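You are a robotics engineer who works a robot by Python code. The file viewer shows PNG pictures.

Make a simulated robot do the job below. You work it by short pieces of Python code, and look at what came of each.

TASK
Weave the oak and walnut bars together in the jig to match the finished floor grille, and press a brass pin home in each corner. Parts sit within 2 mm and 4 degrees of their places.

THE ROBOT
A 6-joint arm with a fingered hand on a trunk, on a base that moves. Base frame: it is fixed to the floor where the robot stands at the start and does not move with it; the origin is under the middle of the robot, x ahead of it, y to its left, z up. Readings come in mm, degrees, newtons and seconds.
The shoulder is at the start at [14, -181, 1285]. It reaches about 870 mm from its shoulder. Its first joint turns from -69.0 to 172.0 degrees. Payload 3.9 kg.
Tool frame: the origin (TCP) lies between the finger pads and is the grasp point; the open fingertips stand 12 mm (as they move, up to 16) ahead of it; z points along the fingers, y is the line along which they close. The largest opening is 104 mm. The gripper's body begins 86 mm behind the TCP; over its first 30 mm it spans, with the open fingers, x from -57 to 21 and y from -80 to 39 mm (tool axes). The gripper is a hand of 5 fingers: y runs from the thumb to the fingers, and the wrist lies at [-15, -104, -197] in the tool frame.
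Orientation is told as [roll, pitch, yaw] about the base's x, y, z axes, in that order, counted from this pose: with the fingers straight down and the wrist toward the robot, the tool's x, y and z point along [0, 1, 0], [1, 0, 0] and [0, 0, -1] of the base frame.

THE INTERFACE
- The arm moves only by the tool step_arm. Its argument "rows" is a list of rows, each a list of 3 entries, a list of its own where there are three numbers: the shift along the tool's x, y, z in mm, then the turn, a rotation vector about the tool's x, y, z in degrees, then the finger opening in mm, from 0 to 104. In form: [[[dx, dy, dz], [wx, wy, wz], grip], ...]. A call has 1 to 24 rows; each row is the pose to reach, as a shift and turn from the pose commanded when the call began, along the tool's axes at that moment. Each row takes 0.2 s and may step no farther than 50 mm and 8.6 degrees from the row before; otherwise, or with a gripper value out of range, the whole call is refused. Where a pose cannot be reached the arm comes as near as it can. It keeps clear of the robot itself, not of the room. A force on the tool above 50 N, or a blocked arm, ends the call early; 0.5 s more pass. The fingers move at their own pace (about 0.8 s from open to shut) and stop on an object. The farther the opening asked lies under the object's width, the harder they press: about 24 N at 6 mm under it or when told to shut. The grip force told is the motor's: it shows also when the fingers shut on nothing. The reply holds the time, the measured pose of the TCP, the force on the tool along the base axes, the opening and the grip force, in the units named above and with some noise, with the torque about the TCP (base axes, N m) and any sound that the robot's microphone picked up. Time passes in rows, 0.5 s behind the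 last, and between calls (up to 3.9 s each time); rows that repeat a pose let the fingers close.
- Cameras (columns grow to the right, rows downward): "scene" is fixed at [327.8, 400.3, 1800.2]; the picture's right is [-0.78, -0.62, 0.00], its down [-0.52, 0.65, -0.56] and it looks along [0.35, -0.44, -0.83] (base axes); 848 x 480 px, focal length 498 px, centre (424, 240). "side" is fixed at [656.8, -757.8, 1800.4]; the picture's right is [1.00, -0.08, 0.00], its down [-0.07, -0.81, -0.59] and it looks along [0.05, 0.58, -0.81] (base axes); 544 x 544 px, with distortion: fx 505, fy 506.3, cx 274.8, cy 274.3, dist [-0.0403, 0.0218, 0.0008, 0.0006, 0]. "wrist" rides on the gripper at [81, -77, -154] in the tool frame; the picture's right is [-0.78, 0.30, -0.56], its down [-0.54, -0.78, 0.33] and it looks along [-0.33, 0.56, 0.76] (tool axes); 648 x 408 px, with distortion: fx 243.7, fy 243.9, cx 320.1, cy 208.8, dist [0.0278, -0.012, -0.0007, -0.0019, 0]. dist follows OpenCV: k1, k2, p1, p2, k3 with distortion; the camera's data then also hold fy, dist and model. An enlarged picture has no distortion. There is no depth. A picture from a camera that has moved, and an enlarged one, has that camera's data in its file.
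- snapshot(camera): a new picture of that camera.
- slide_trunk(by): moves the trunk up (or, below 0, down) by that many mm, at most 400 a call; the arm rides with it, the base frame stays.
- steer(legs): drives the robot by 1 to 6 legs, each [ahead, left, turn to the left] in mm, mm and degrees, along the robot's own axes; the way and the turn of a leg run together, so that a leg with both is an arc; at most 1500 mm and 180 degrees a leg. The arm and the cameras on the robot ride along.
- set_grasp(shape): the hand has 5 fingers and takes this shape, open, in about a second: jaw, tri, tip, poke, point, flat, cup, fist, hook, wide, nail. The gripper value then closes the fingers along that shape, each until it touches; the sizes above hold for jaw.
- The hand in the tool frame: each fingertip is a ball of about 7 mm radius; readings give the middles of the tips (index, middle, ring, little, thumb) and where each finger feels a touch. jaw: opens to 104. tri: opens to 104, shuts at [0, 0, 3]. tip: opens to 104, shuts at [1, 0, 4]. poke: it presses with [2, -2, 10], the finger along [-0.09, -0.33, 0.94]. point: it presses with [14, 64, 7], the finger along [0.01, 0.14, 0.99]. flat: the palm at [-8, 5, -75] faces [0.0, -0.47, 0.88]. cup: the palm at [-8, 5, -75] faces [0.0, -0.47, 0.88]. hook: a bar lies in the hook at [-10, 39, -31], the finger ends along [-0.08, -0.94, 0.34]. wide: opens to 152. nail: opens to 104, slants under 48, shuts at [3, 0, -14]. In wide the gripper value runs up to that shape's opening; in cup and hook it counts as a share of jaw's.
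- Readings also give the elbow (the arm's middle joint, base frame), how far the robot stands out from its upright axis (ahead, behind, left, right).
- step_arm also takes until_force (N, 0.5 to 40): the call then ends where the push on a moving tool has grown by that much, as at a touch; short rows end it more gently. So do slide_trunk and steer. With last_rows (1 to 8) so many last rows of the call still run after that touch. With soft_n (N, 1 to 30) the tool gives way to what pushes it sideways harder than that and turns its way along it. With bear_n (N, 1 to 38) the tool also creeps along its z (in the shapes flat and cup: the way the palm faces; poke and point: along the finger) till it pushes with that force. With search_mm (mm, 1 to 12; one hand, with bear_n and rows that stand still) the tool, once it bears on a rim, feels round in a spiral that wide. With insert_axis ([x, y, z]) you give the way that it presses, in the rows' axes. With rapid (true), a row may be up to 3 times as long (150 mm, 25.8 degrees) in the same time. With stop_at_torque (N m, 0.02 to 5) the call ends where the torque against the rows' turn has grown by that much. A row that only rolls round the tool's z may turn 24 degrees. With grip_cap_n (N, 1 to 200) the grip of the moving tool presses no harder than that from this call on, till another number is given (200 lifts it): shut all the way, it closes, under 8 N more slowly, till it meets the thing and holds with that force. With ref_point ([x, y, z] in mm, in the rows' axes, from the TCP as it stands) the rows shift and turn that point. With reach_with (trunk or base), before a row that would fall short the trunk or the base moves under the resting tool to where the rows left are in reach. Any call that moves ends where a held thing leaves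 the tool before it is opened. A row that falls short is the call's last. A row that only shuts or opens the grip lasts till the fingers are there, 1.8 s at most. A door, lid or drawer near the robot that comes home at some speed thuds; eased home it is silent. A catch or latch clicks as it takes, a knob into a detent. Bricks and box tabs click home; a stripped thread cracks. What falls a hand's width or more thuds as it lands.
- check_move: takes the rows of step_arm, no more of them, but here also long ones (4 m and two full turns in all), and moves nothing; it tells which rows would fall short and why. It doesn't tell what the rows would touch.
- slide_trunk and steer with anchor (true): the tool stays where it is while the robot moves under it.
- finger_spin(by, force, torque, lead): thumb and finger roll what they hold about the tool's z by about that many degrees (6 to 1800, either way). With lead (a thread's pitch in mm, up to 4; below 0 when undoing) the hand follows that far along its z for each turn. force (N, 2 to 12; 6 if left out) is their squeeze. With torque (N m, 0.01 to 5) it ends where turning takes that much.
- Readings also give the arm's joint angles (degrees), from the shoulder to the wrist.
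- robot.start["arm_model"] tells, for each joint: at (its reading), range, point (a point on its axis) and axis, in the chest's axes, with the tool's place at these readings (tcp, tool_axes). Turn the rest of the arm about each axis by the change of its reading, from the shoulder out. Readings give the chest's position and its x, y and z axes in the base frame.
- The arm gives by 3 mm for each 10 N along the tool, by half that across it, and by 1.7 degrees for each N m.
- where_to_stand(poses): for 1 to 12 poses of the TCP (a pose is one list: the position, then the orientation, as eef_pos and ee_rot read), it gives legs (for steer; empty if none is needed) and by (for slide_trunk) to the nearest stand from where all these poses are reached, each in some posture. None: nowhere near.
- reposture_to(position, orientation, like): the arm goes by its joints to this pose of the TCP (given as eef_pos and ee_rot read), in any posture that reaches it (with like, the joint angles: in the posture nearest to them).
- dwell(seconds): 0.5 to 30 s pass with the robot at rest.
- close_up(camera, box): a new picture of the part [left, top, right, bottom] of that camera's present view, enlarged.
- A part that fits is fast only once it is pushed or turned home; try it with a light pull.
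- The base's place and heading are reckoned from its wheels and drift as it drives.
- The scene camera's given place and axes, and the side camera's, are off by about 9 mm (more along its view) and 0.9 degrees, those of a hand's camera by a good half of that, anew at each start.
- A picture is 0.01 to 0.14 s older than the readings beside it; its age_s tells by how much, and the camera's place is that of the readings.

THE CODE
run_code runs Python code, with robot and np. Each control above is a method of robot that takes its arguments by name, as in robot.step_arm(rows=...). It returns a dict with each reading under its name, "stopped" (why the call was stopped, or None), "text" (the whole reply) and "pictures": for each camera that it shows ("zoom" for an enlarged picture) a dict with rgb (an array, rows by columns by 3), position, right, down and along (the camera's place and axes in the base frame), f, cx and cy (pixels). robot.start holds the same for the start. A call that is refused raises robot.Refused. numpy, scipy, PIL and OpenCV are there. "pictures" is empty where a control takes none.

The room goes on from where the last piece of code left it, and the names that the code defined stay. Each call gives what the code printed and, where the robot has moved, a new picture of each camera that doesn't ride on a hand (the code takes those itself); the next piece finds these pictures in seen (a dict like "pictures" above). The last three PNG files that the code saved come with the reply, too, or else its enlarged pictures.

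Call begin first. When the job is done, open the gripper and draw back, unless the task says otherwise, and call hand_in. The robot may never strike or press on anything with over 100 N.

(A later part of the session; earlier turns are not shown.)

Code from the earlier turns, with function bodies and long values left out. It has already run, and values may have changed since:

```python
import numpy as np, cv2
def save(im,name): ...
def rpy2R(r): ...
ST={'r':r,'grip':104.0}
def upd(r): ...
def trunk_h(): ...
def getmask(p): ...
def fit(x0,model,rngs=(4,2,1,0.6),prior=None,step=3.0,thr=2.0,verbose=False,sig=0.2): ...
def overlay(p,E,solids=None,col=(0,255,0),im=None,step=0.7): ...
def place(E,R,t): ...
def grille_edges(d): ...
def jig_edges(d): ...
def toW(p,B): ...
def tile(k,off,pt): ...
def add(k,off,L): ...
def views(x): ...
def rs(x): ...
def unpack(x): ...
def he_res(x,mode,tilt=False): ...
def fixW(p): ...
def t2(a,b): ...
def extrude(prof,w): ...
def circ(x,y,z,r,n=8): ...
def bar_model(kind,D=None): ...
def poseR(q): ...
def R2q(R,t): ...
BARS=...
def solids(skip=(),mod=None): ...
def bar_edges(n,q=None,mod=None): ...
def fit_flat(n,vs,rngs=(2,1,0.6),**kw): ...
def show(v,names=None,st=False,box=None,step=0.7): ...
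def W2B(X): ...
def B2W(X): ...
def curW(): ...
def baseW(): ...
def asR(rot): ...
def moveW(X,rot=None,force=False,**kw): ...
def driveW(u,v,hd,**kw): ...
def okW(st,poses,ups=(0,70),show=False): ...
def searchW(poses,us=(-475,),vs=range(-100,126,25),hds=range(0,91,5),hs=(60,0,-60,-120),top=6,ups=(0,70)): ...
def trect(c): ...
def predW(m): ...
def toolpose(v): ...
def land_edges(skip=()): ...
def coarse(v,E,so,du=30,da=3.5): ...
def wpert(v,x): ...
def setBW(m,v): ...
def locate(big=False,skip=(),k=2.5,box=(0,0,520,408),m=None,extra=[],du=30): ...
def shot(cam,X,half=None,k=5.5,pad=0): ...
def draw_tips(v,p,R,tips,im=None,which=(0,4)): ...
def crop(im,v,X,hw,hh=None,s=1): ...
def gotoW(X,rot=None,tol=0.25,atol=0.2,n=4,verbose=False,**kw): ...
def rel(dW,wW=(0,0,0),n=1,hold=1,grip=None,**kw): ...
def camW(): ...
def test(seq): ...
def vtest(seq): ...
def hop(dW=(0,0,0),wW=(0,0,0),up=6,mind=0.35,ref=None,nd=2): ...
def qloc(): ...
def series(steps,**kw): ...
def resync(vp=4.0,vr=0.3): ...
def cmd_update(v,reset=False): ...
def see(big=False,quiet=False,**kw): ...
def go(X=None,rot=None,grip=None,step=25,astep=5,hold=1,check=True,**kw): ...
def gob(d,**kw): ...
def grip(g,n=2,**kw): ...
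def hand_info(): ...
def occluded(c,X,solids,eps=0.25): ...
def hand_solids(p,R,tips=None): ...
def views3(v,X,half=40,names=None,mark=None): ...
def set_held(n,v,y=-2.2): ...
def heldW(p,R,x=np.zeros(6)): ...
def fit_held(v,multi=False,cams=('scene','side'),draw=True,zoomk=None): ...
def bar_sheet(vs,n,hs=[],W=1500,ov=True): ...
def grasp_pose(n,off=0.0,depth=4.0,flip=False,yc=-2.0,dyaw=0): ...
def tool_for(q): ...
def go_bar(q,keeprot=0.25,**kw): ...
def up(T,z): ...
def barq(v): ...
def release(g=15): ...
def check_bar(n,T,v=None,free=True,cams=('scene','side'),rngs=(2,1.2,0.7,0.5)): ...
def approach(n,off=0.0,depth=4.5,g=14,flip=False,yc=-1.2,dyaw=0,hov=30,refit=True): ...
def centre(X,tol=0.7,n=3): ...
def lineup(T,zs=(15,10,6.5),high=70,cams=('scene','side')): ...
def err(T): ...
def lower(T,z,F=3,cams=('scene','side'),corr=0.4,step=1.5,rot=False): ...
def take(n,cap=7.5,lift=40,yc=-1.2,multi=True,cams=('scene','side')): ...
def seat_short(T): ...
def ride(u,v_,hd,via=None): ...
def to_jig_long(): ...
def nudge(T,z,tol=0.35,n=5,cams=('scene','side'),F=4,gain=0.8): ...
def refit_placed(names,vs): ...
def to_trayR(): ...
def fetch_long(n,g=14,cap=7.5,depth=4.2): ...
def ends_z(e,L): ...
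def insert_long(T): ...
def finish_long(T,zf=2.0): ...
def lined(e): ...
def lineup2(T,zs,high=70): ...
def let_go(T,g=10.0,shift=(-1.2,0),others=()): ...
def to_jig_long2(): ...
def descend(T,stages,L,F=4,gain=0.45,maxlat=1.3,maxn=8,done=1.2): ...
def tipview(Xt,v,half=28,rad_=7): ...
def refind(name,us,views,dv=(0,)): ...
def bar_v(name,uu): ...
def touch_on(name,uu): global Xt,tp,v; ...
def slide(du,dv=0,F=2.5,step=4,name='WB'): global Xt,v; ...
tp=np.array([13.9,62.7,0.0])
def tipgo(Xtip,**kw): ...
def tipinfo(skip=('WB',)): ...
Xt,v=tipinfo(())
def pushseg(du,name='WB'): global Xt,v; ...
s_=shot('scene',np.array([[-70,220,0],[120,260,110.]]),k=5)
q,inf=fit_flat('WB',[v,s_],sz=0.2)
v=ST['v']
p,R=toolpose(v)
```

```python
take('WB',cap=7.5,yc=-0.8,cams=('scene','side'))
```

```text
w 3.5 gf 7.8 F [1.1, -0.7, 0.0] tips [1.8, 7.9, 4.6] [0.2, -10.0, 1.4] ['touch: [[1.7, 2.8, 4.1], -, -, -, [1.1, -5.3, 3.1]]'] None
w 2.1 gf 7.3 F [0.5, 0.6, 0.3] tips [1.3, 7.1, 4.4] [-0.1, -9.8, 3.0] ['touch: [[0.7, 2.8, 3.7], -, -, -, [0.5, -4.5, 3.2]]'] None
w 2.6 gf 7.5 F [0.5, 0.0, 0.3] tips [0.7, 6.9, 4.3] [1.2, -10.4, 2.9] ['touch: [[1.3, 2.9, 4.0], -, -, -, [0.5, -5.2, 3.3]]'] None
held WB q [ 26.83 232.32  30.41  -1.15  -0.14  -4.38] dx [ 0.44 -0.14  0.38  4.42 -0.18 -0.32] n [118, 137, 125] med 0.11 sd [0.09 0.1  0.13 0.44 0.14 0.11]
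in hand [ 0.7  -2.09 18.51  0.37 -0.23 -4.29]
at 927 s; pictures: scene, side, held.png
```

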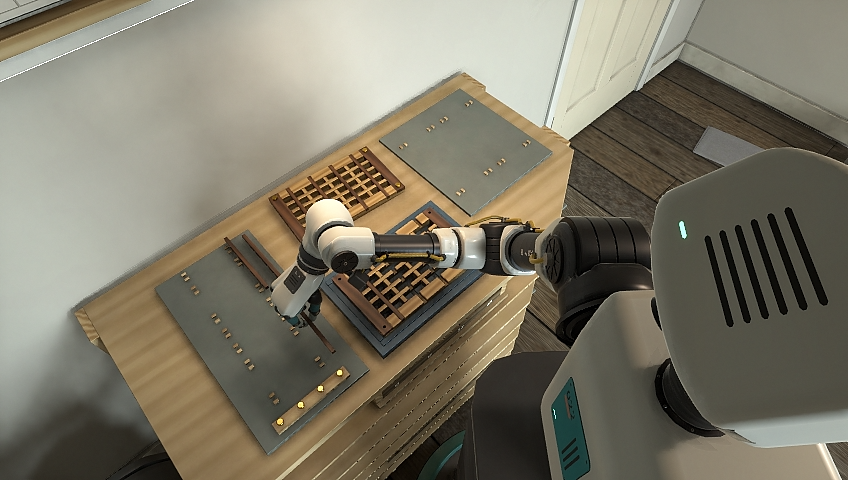

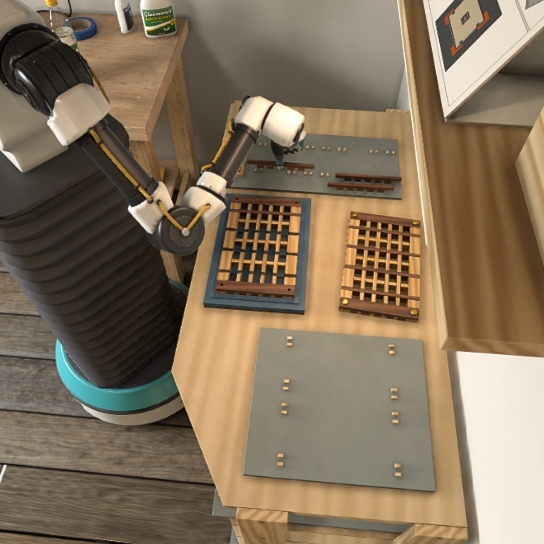

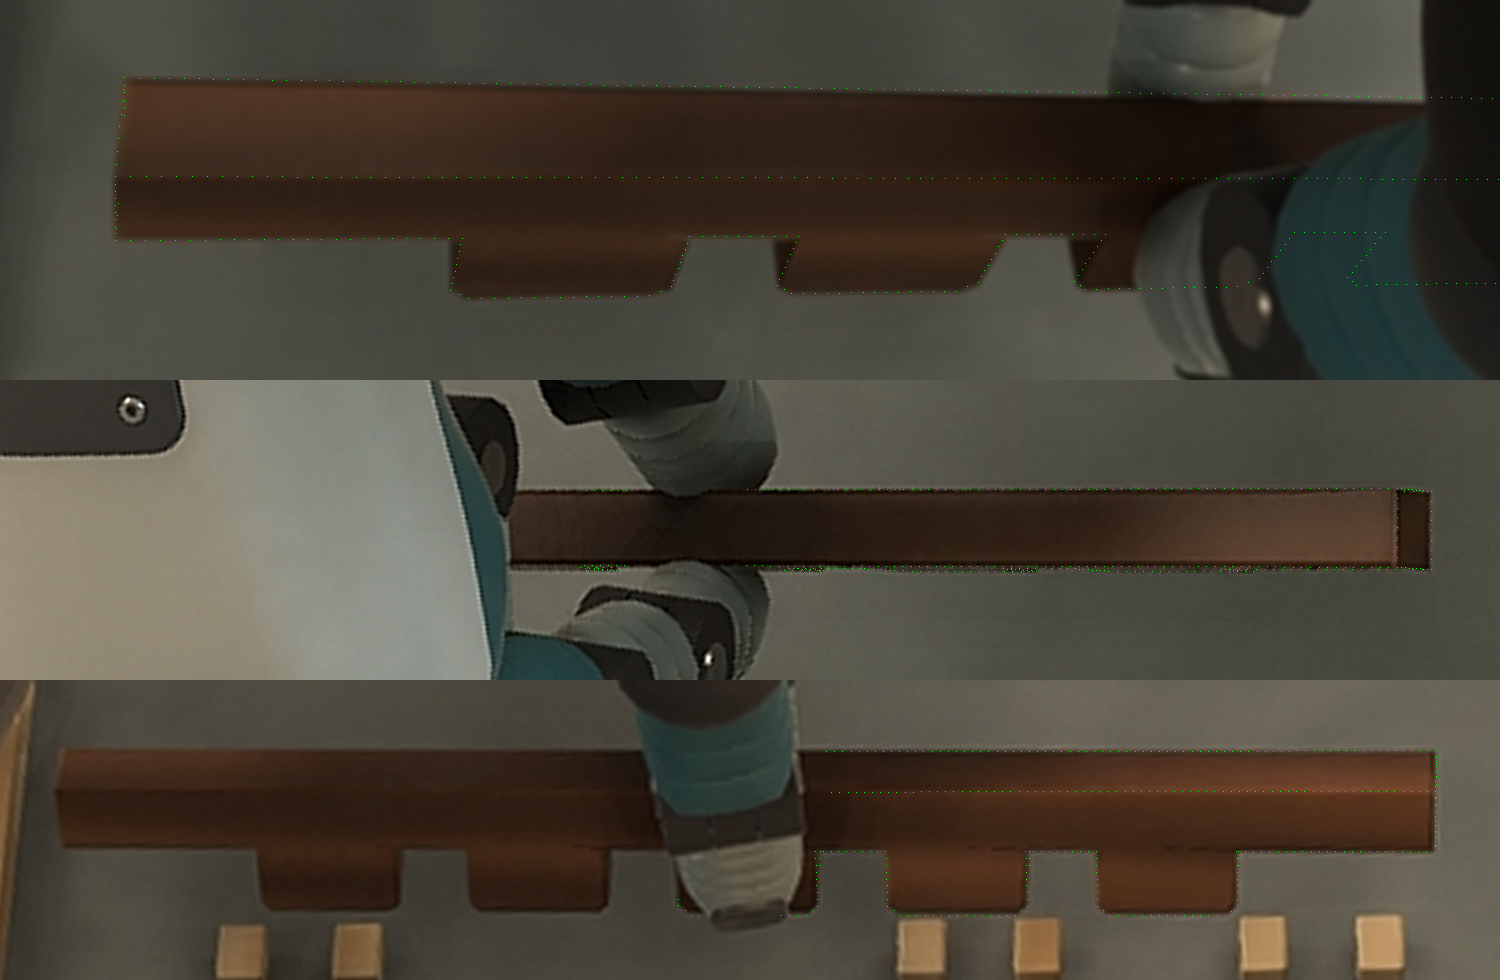

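```python
gob((0,0,80));go([55,245,130],[0,0,103])
v=ride(-488,95,26.5);fit_held(v)
T=np.array([0.3,30,0,0,0,0.]);e=lineup2(T,(32,26,22),high=70)
```

```text
base [240.1, 144.9, 14.4] None
w 1.5 gf 7.7 F [0.1, -0.2, -0.3] tips [1.1, 6.9, 5.5] [1.2, -10.4, 2.9] ['touch: [[0.5, 3.4, 4.8], -, -, -, [0.9, -4.6, 3.3]]'] None
coarse [796.6   1.    3.5   8.5] second [537.1   0.5  30.    8. ]
tool [ 67.94  19.1  129.17] [ 0.1  -0.08 80.51] shift [-2.71 -9.59 -2.15] n 3263 med 0.14 tilt [-0.03 -0.1 ]
baseW [-488.68   92.05   26.91]
held WB q [ 66.79  16.6  111.48  -9.19   0.27  -3.46] dx [-0.12 -0.79 -0.83 -0.74  0.41  0.06] n [118, 126, 129] med 0.08 sd [0.1  0.11 0.14 0.42 0.16 0.12]
lined up [ 0.68 -0.37 22.5  -0.39  0.04 -0.24]
at 940 s; pictures: scene, side, held.png
```

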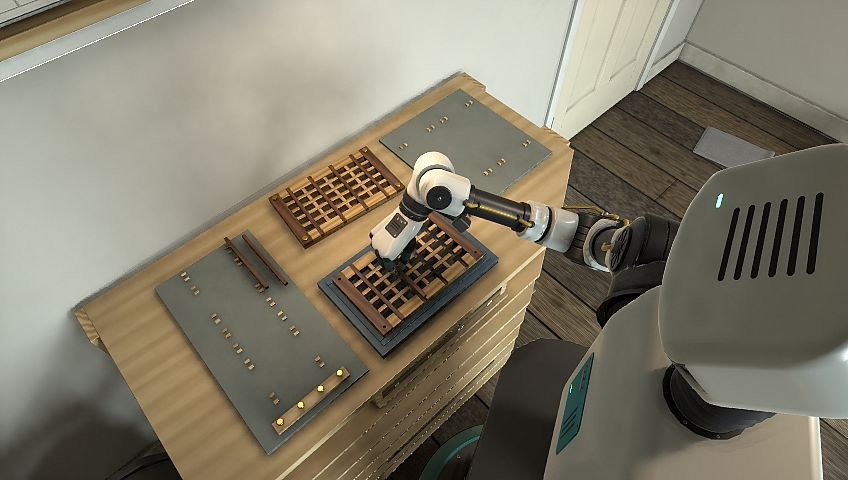

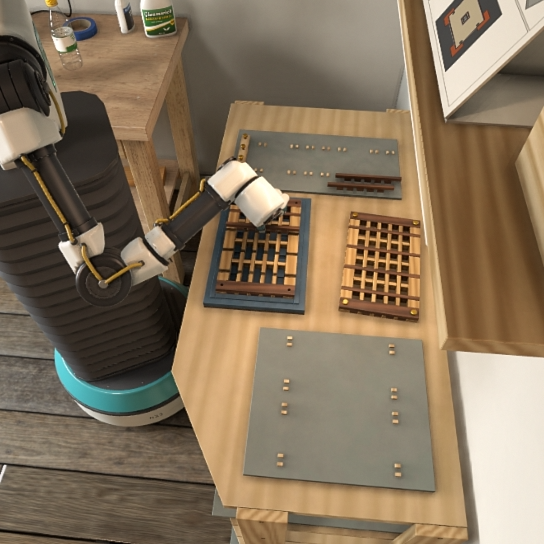

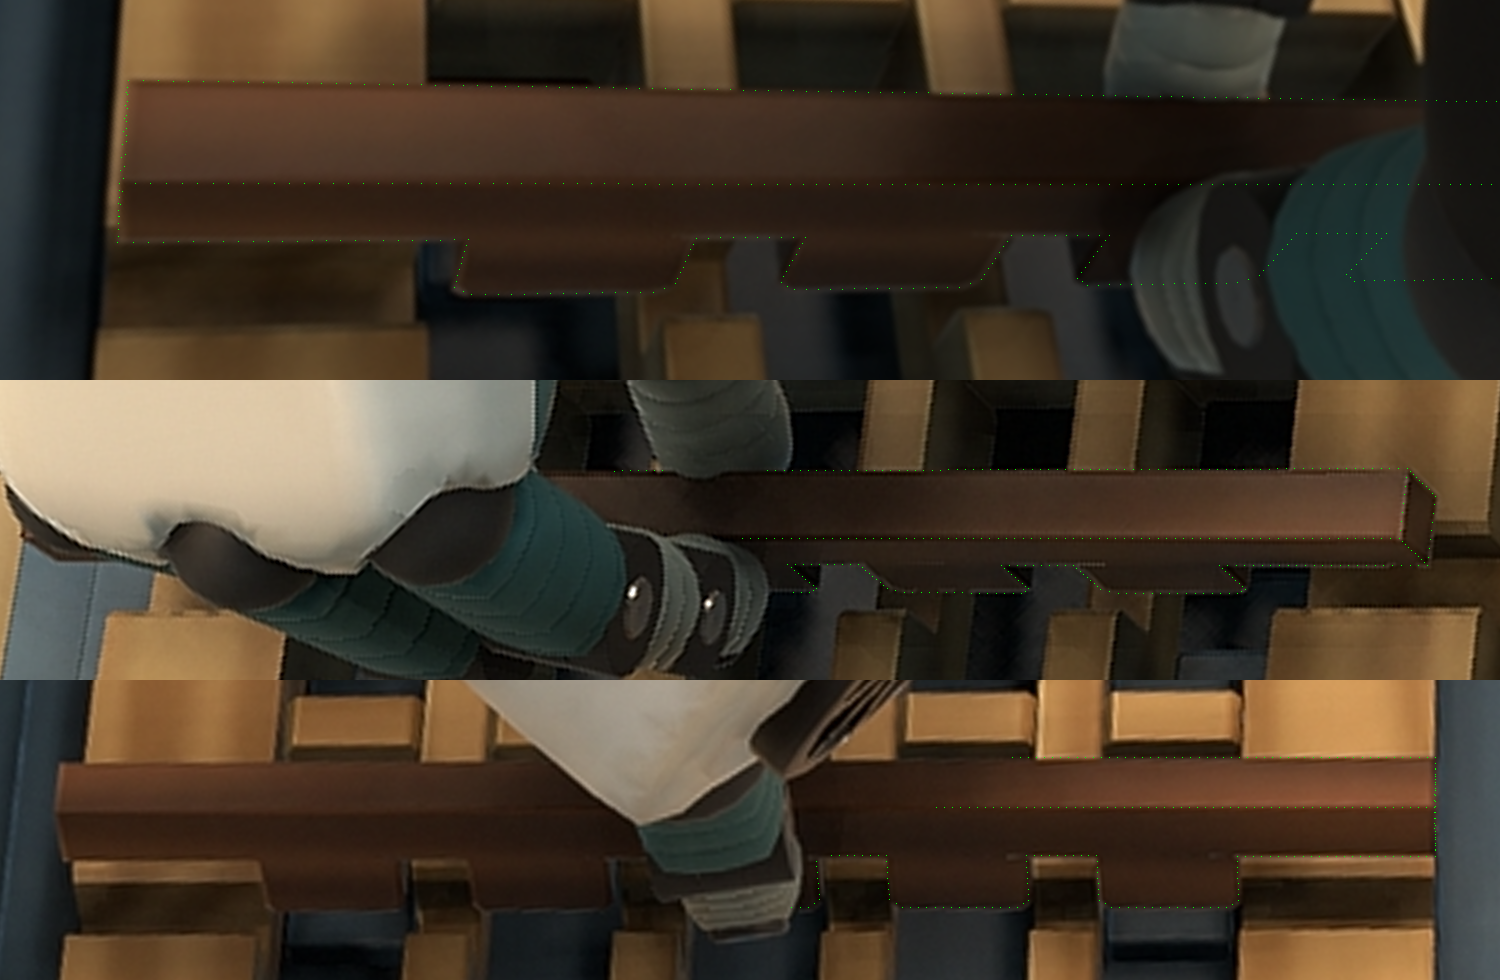

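```python
ok=lined(e) and descend(T,[14,11,6.2],85,done=7.4);print(ok)
if ok:
    ok=descend(T,[2.7,-0.1],85,maxn=4,done=1.6);print(ok)
```

```text
aim 14 err [-0.49  0.79 12.14 -1.61  1.73 -0.03] F [0.0, -0.7, -0.4] None
False
at 943 s; pictures: scene, side, held.png
```

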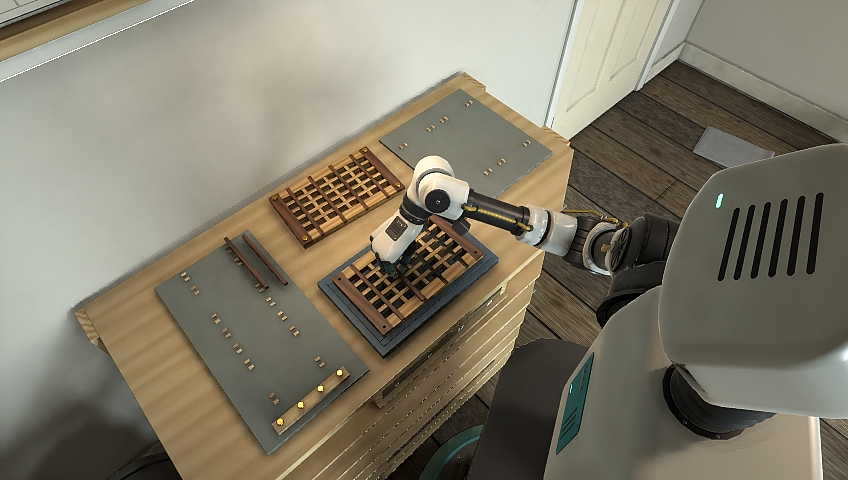

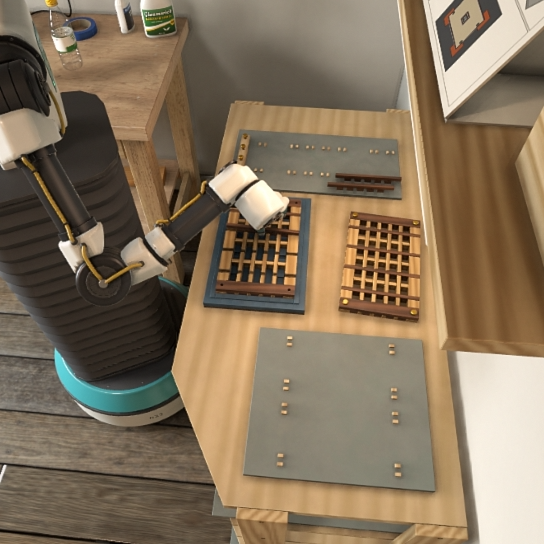

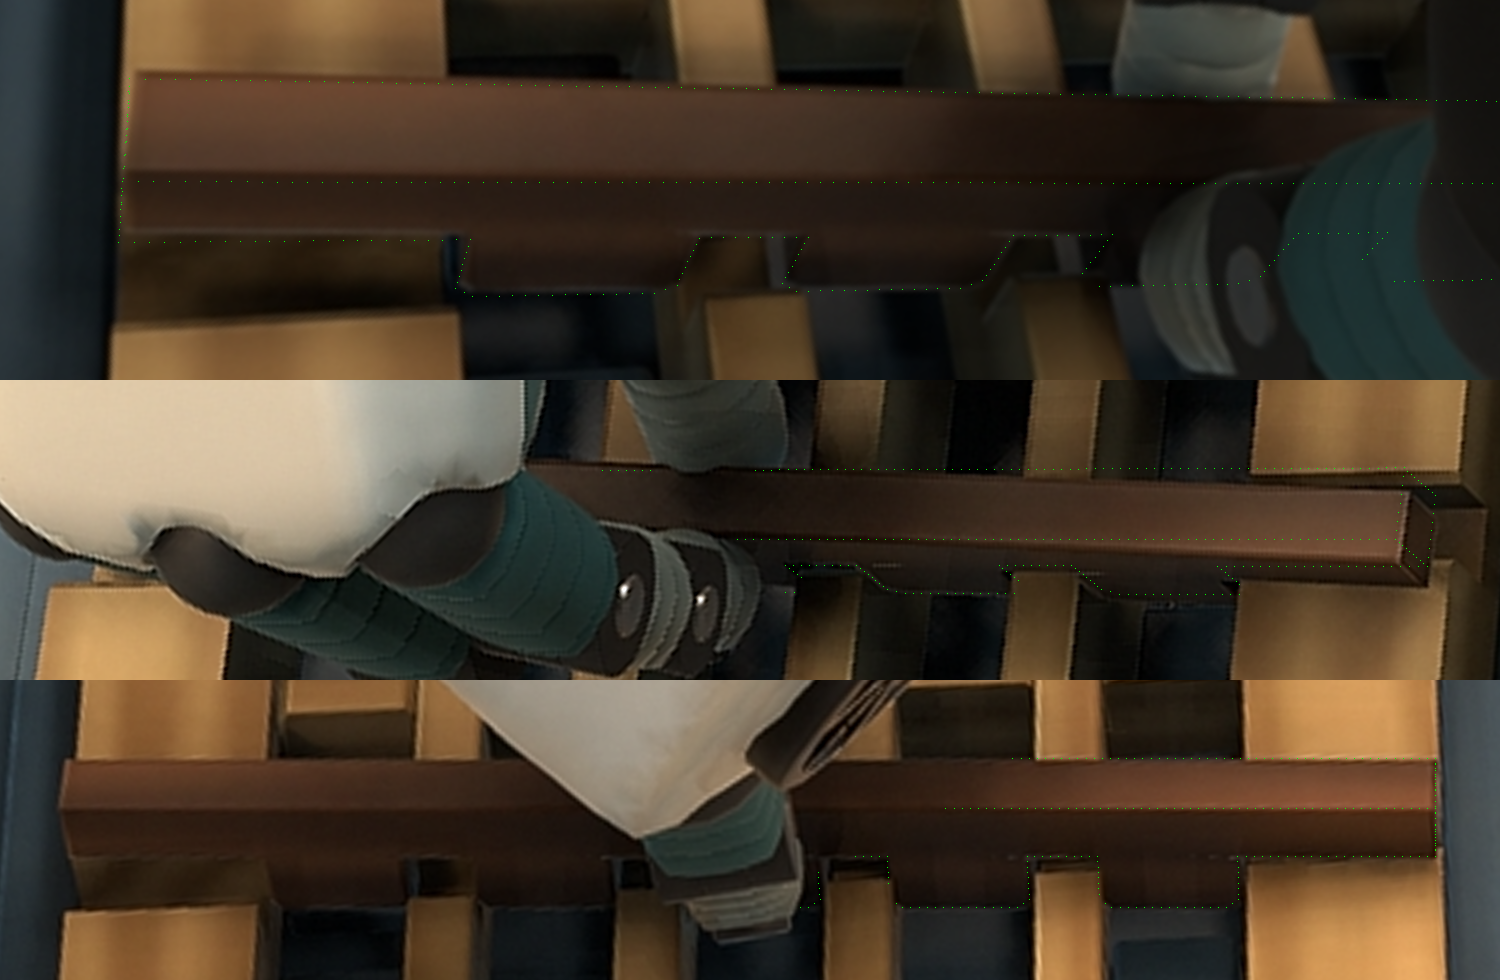

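```python
upd(robot.dwell(seconds=2));hand_info();v=see(quiet=True);fit_held(v,multi=True);print(err(T))
```

```text
w 1.9 gf 7.7 F [0.0, 0.0, -0.1] tips [1.1, 6.9, 5.5] [2.3, -10.8, 3.2] ['touch: [[0.6, 2.1, 4.3], -, -, -, [0.3, -5.3, 3.7]]'] None
held WB q [ 0.4  30.26 12.79 -2.98  0.3  -0.27] dx [-0.22 -0.44 -0.61  0.22 -1.48  1.33] n [119, 124, 104] med 0.12 sd [0.12 0.11 0.16 0.48 0.17 0.11]
[ 0.1   0.26 12.79 -2.98  0.3  -0.27]
at 945 s; pictures: scene, side, held.png
```

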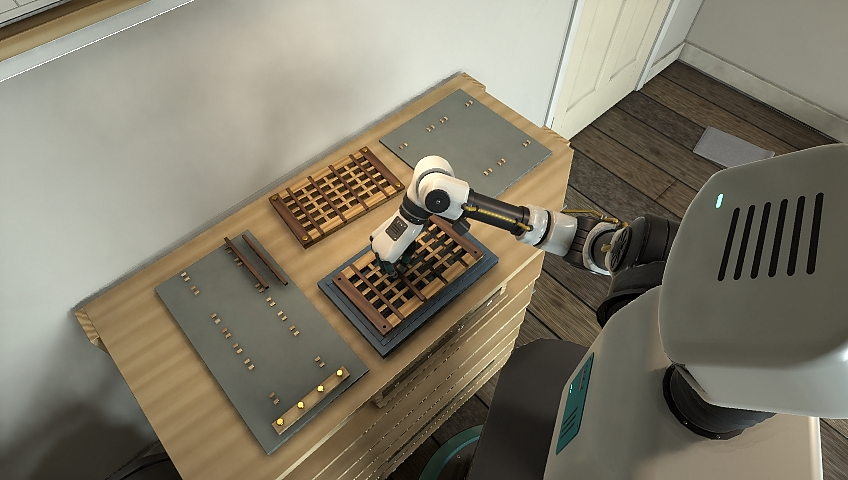

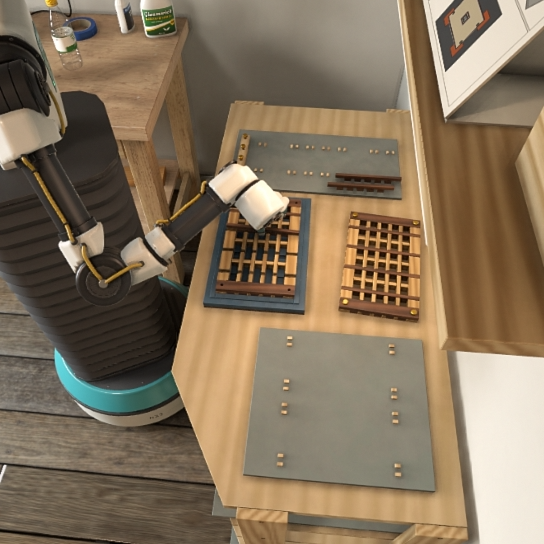

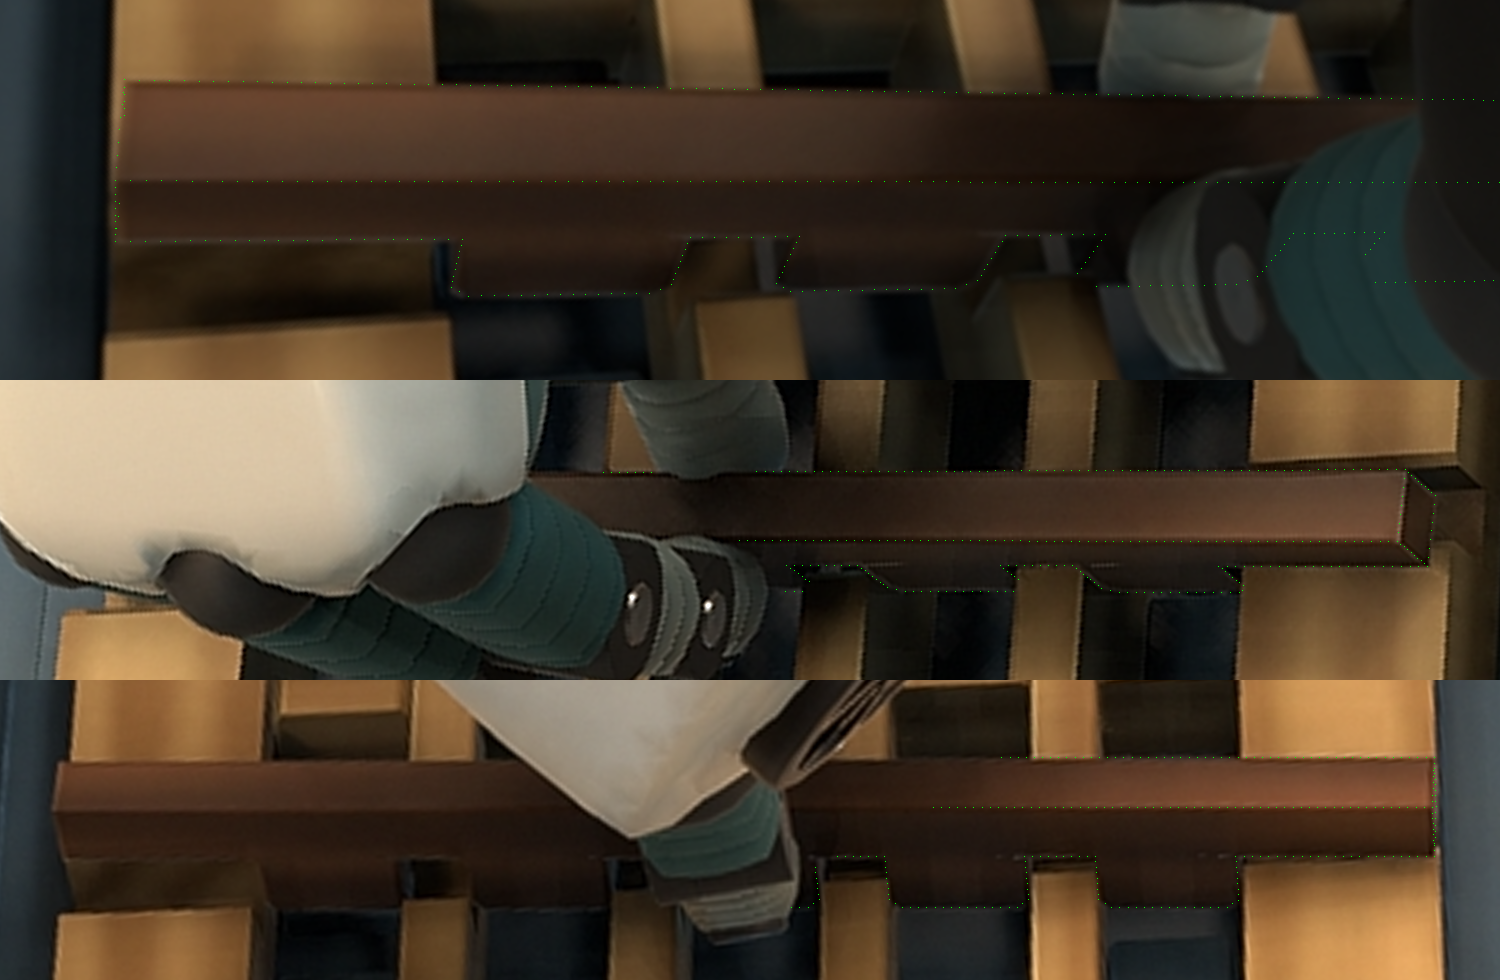

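```python
e=lineup(T,zs=(13.5,12.5),high=0);print(e)
if not lined(e): e=lineup(T,zs=(12.5,),high=0);print(e)
ok=lined(e) and descend(T,[11,6.2],85,done=7.4);print(ok)
if ok:
    ok=descend(T,[2.7,-0.1],85,maxn=4,done=1.6);print(ok)
```

```text
held WB q [-0.6  30.19 20.4   0.06 -0.07  0.31] dx [ 0.02  0.01 -0.01 -0.16 -0.11 -0.07] n [119, 125, 92] med 0.09 sd [0.1  0.11 0.16 0.48 0.17 0.12]
held WB q [ 0.2  30.54 12.59  1.87 -0.29  0.5 ] dx [-0.34 -0.07  0.23 -0.19 -0.15 -1.82] n [117, 123, 87] med 0.10 sd [0.1  0.12 0.18 0.5  0.18 0.13]
held WB q [ 0.01 30.27 12.22  0.75  0.13  0.15] dx [-0.1   0.09  0.04  0.03  0.06 -0.39] n [118, 122, 94] med 0.10 sd [0.09 0.13 0.18 0.5  0.19 0.13]
w 0.8 gf 7.8 F [-0.6, -0.6, 0.3] tips [1.1, 6.9, 5.5] [-0.1, -10.9, 2.5] ['touch: [[1.4, 3.0, 4.4], -, -, -, [-0.4, -5.0, 3.0]]'] None
[-0.29  0.27 12.22  0.75  0.13  0.15]
held WB q [-0.28 29.96 20.17 -0.93  0.06 -0.17] dx [ 0.27  0.06 -0.27  0.25 -0.01  0.96] n [119, 124, 105] med 0.09 sd [0.09 0.11 0.16 0.47 0.18 0.13]
held WB q [ 0.15 30.17 12.75 -0.35 -0.   -0.66] dx [ 0.02 -0.08  0.03  0.55 -0.14  0.14] n [115, 121, 101] med 0.12 sd [0.1  0.12 0.17 0.5  0.18 0.13]
w 1.8 gf 7.4 F [0.2, 0.7, 0.1] tips [1.1, 6.9, 5.5] [1.0, -10.8, 4.1] ['touch: [[0.8, 3.1, 4.4], -, -, -, [0.5, -4.7, 2.9]]'] None
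[-0.15  0.17 12.75 -0.35 -0.   -0.66]
aim 11 err [-0.22  0.04 11.28 -0.31  0.03 -0.38] F [-0.6, 0.6, 0.5] None
aim 6.2 err [ 0.2  -0.06  6.16 -0.18  0.14 -0.84] F [-0.1, 0.4, 0.2] None
True
aim 2.7 err [ 0.31 -0.32  2.32 -0.42 -0.17 -0.5 ] F [-0.4, -0.1, 0.2] None
aim -0.1 err [0.23 0.43 0.26 0.07 0.28 0.25] F [-0.8, -0.2, 0.9] None
True
at 956 s; pictures: scene, side, held.png
```

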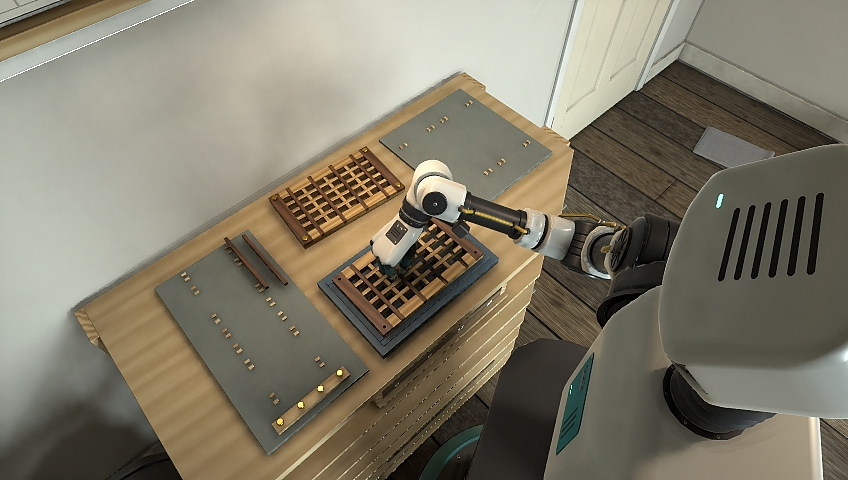

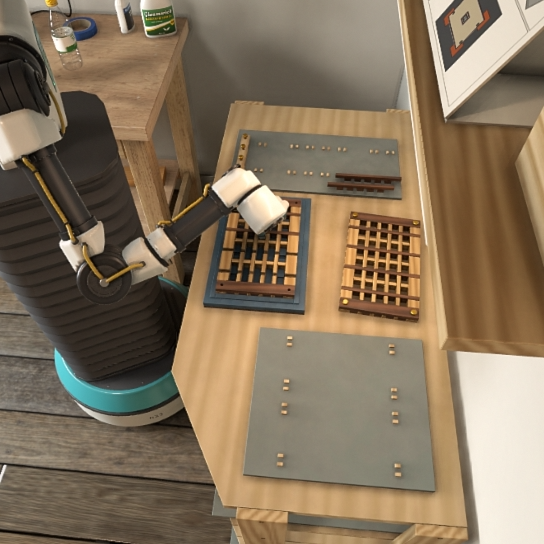

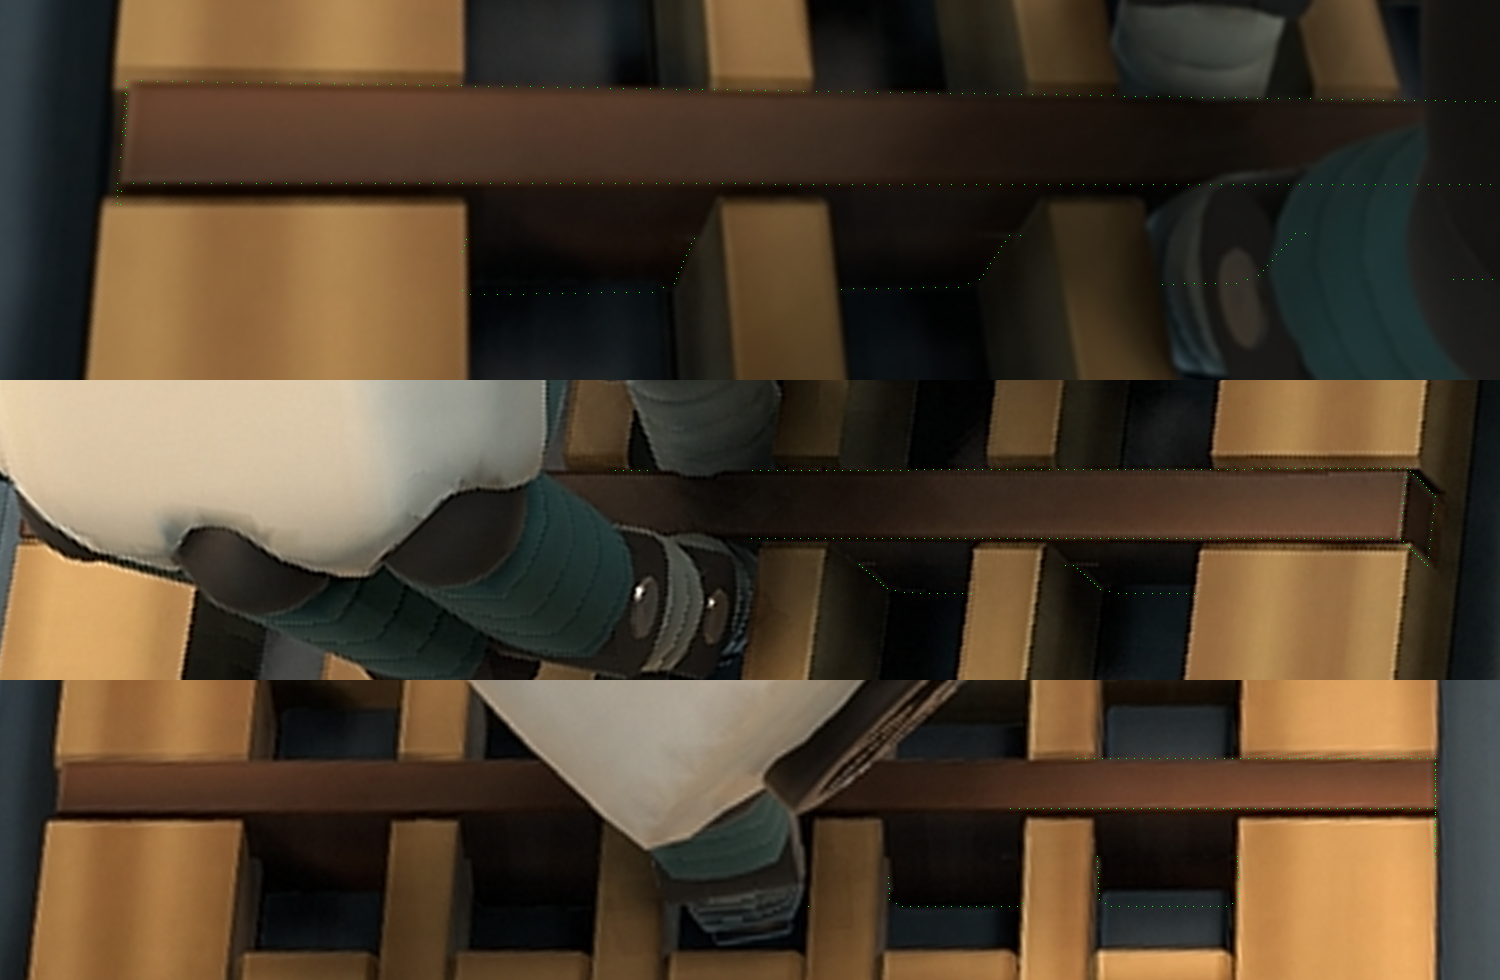

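```python
let_go(T,g=11,shift=(0,0),others=['N1','N2','N3','N4','L1','L2','WD'])
```

```text
w 10.5 gf 0.1 F [-0.1, 0.7, -0.2] tips [1.2, 12.8, 3.9] [0.7, -13.5, 2.8] [] None
bar WB [ 0.57 30.52  0.21  0.06  0.26  0.58] n [102, 103, 139] med 0.12
N1 [ 39.44   0.07   0.06 -90.08   0.     0.  ]
N2 [ 13.45   0.1    0.08 -90.07   0.     0.  ]
N3 [-12.53   0.08   0.09 -90.03   0.     0.  ]
N4 [-38.51   0.05   0.1  -90.06   0.     0.  ]
L1 [ 73.58   0.07   0.13 -90.01   0.     0.  ]
L2 [-73.14   0.09   0.19 -89.99   0.     0.  ]
WD [ 0.43 90.17  0.28 -0.    0.    0.  ]
at 962 s; pictures: scene, side, held.png
```

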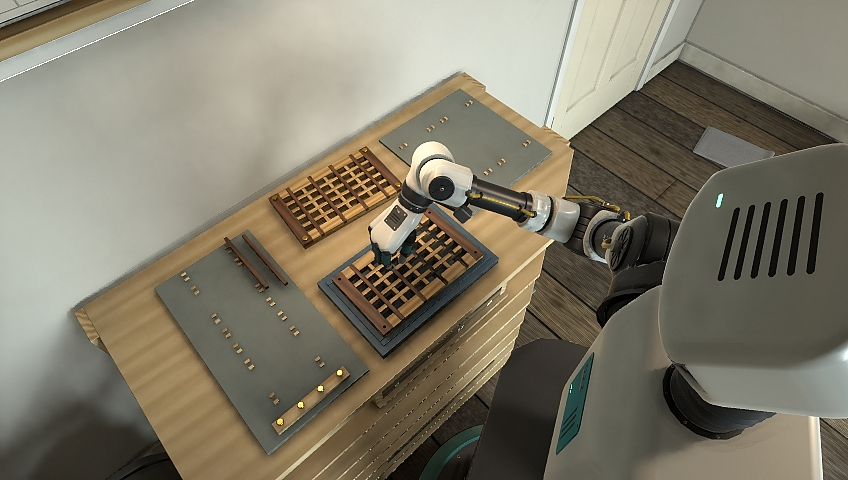

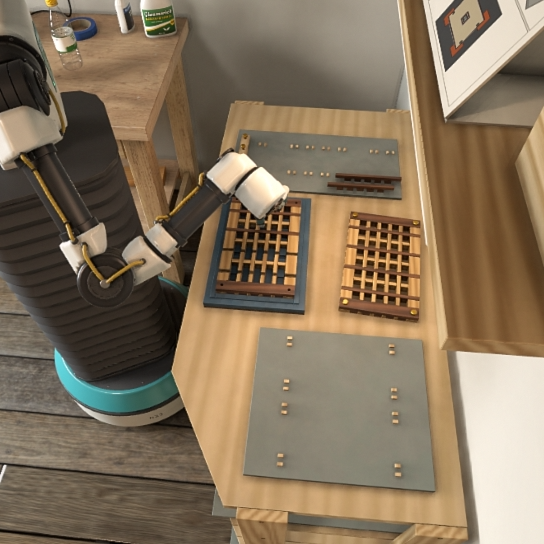

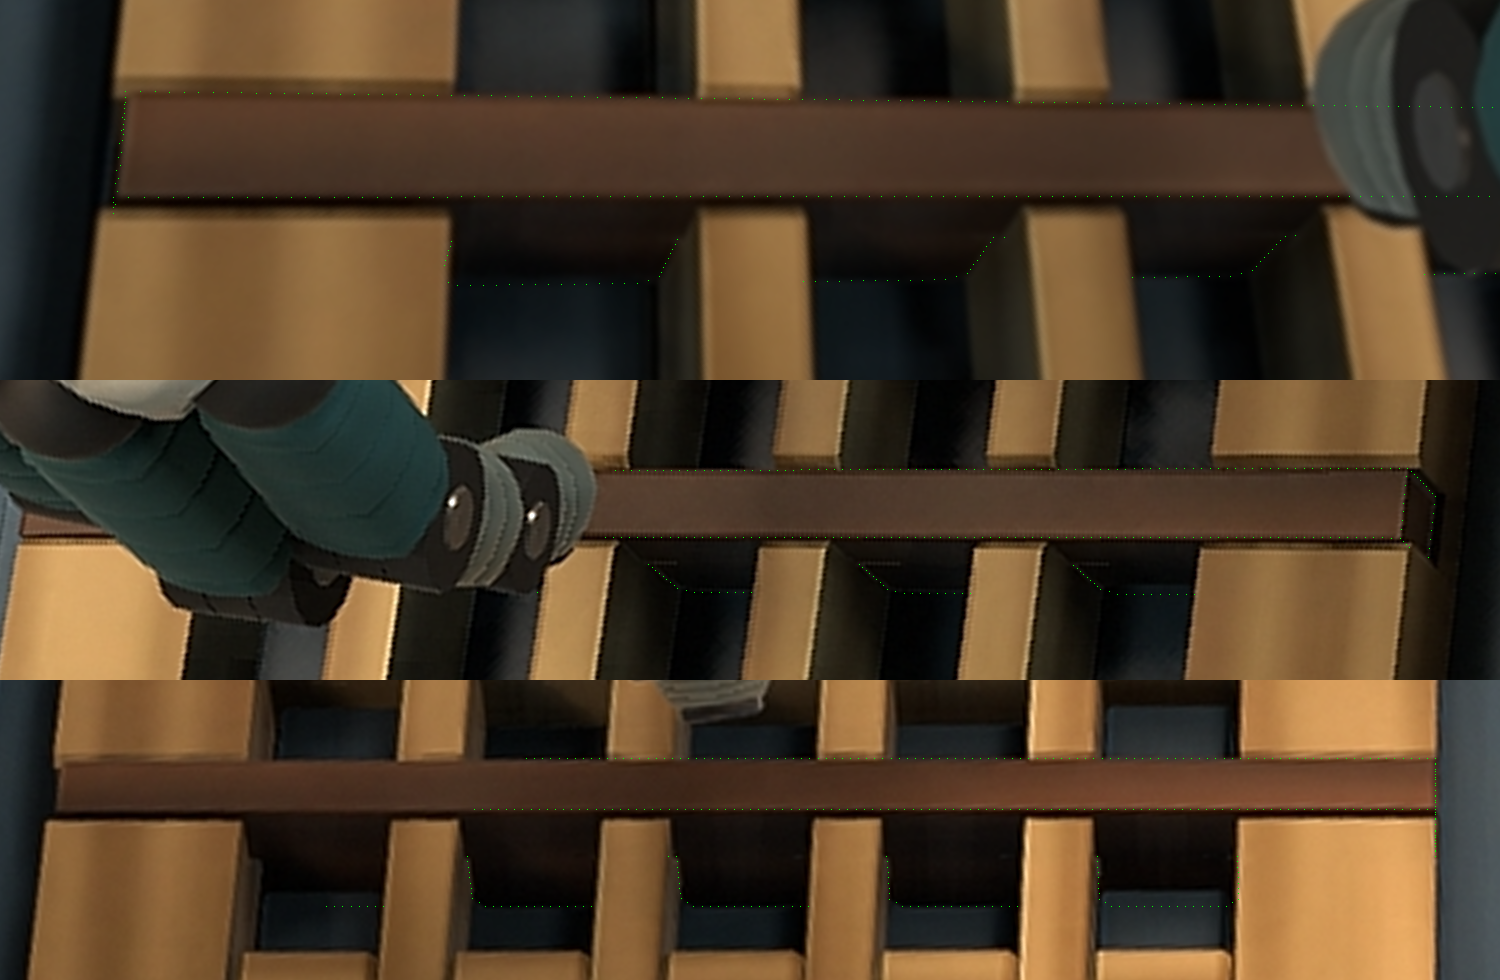

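```python
go([2,30,120]);go([85,20,135],[0,0,60])
v=ride(-488,95,50)
r=upd(robot.set_grasp(shape='point'));r=grip(0,n=2,grip_cap_n=200);r=upd(robot.dwell(seconds=1.5));print(r['fingertips'])
b_=baseW();s=(b_[0],b_[1],b_[2],trunk_h())
for X_ in ([331,216,5],[350,249.5,5],[140,216,5]):
    print([np.round(okW(s,[list(np.array(X_)-rpy2R([0,0,yaw])@tp)+[0,0,yaw]]),1) for yaw in (40,30,20)])
```

```text
base [238.4, 148.4, 36.2] None
w 10.4 gf 0.0 F [-0.1, 0.6, -0.4] tips [1.2, 12.8, 3.9] [0.7, -13.5, 2.8] [] None
coarse [659.4  -1.    0.   -7. ] second [479.1  -1.  -36.   -6. ]
tool [ 68.65 250.76 135.11] [ 0.05  0.1  82.99] shift [-1.3   8.11  1.28] n 980 med 0.21 tilt [-0.01 -0.05]
baseW [-490.67   95.07   49.69]
[[13.8, 63.1, -0.6], [-10.0, -6.9, -57.7], [-25.1, -9.6, -62.7], [-37.3, -9.8, -66.3], [17.6, 31.1, -27.7]]
[np.float64(26.1), np.float64(33.2), np.float64(34.6)]
[np.float64(8.7), np.float64(21.9), np.float64(27.4)]
[np.float64(25.4), np.float64(20.9), np.float64(16.5)]
at 975 s; pictures: scene, side, 4790_zoom.png, 4791_zoom.png, 4792_zoom.png
```

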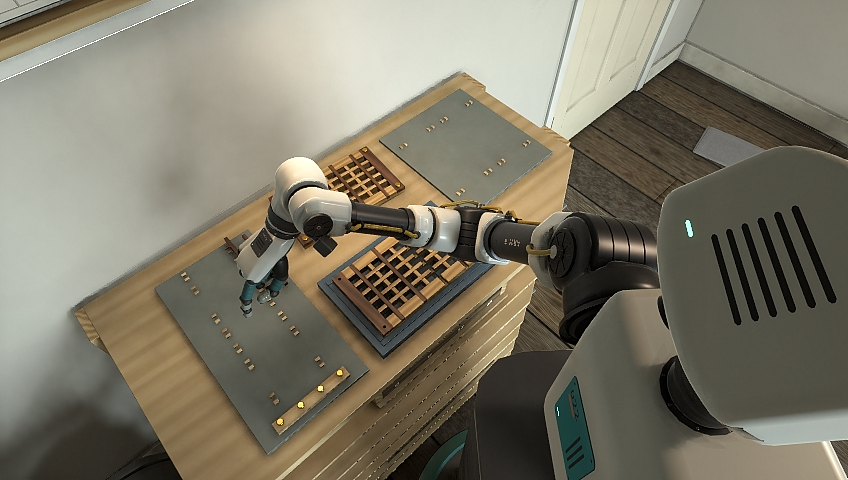

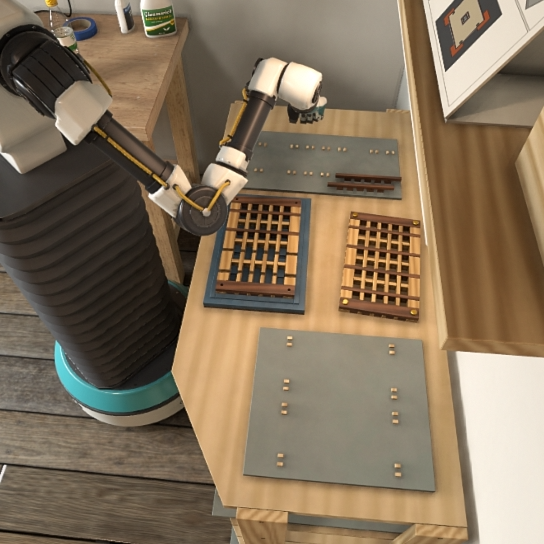

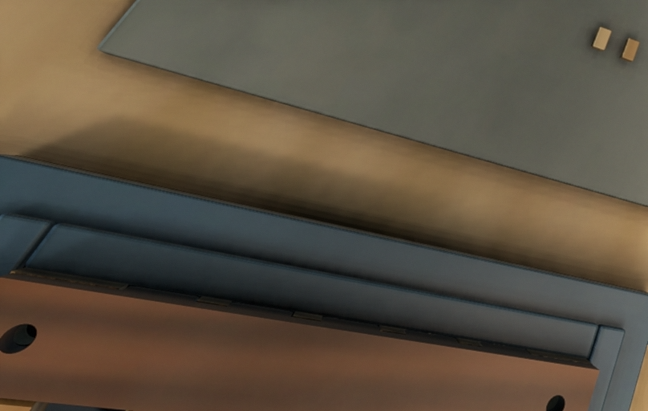

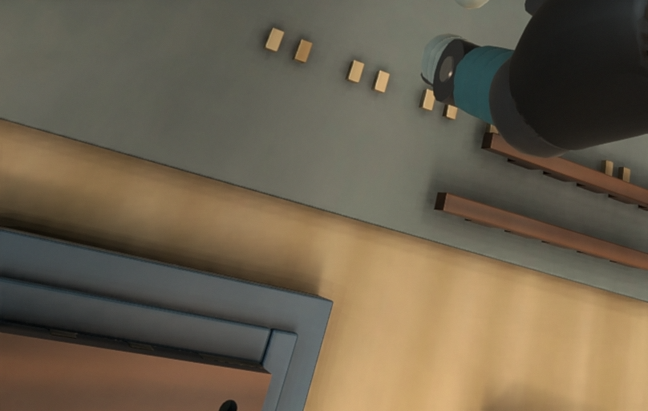

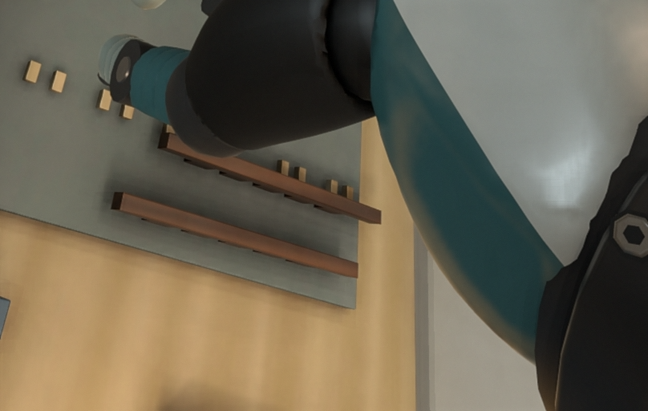

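```python
tp=np.array([14.1,62.7,-0.3]);RP=rpy2R([0,0,30])
tipgo([230,245,80]);v=see();tipgo([320,249.5,50]);v=see()
tipgo([349.5,249.4,28],until_force=5);Xt,v=tipinfo(())
save(tipview(Xt,v,70),'a')
```

```text
tool [182.59 201.3   78.34] [-0.09 -0.12 30.06] shift [ 0.05 -0.38 -0.46] n 940 med 0.14 tilt [ 0.07 -0.1 ]
tool [272.77 205.23  50.79] [ 0.01  0.09 30.08] shift [1.   0.33 0.14] n 851 med 0.11 tilt [0.1  0.05]
tip [350.62 250.48  28.88] F [0.5, 0.0, 0.1]
at 984 s; pictures: scene, side, a.png
```

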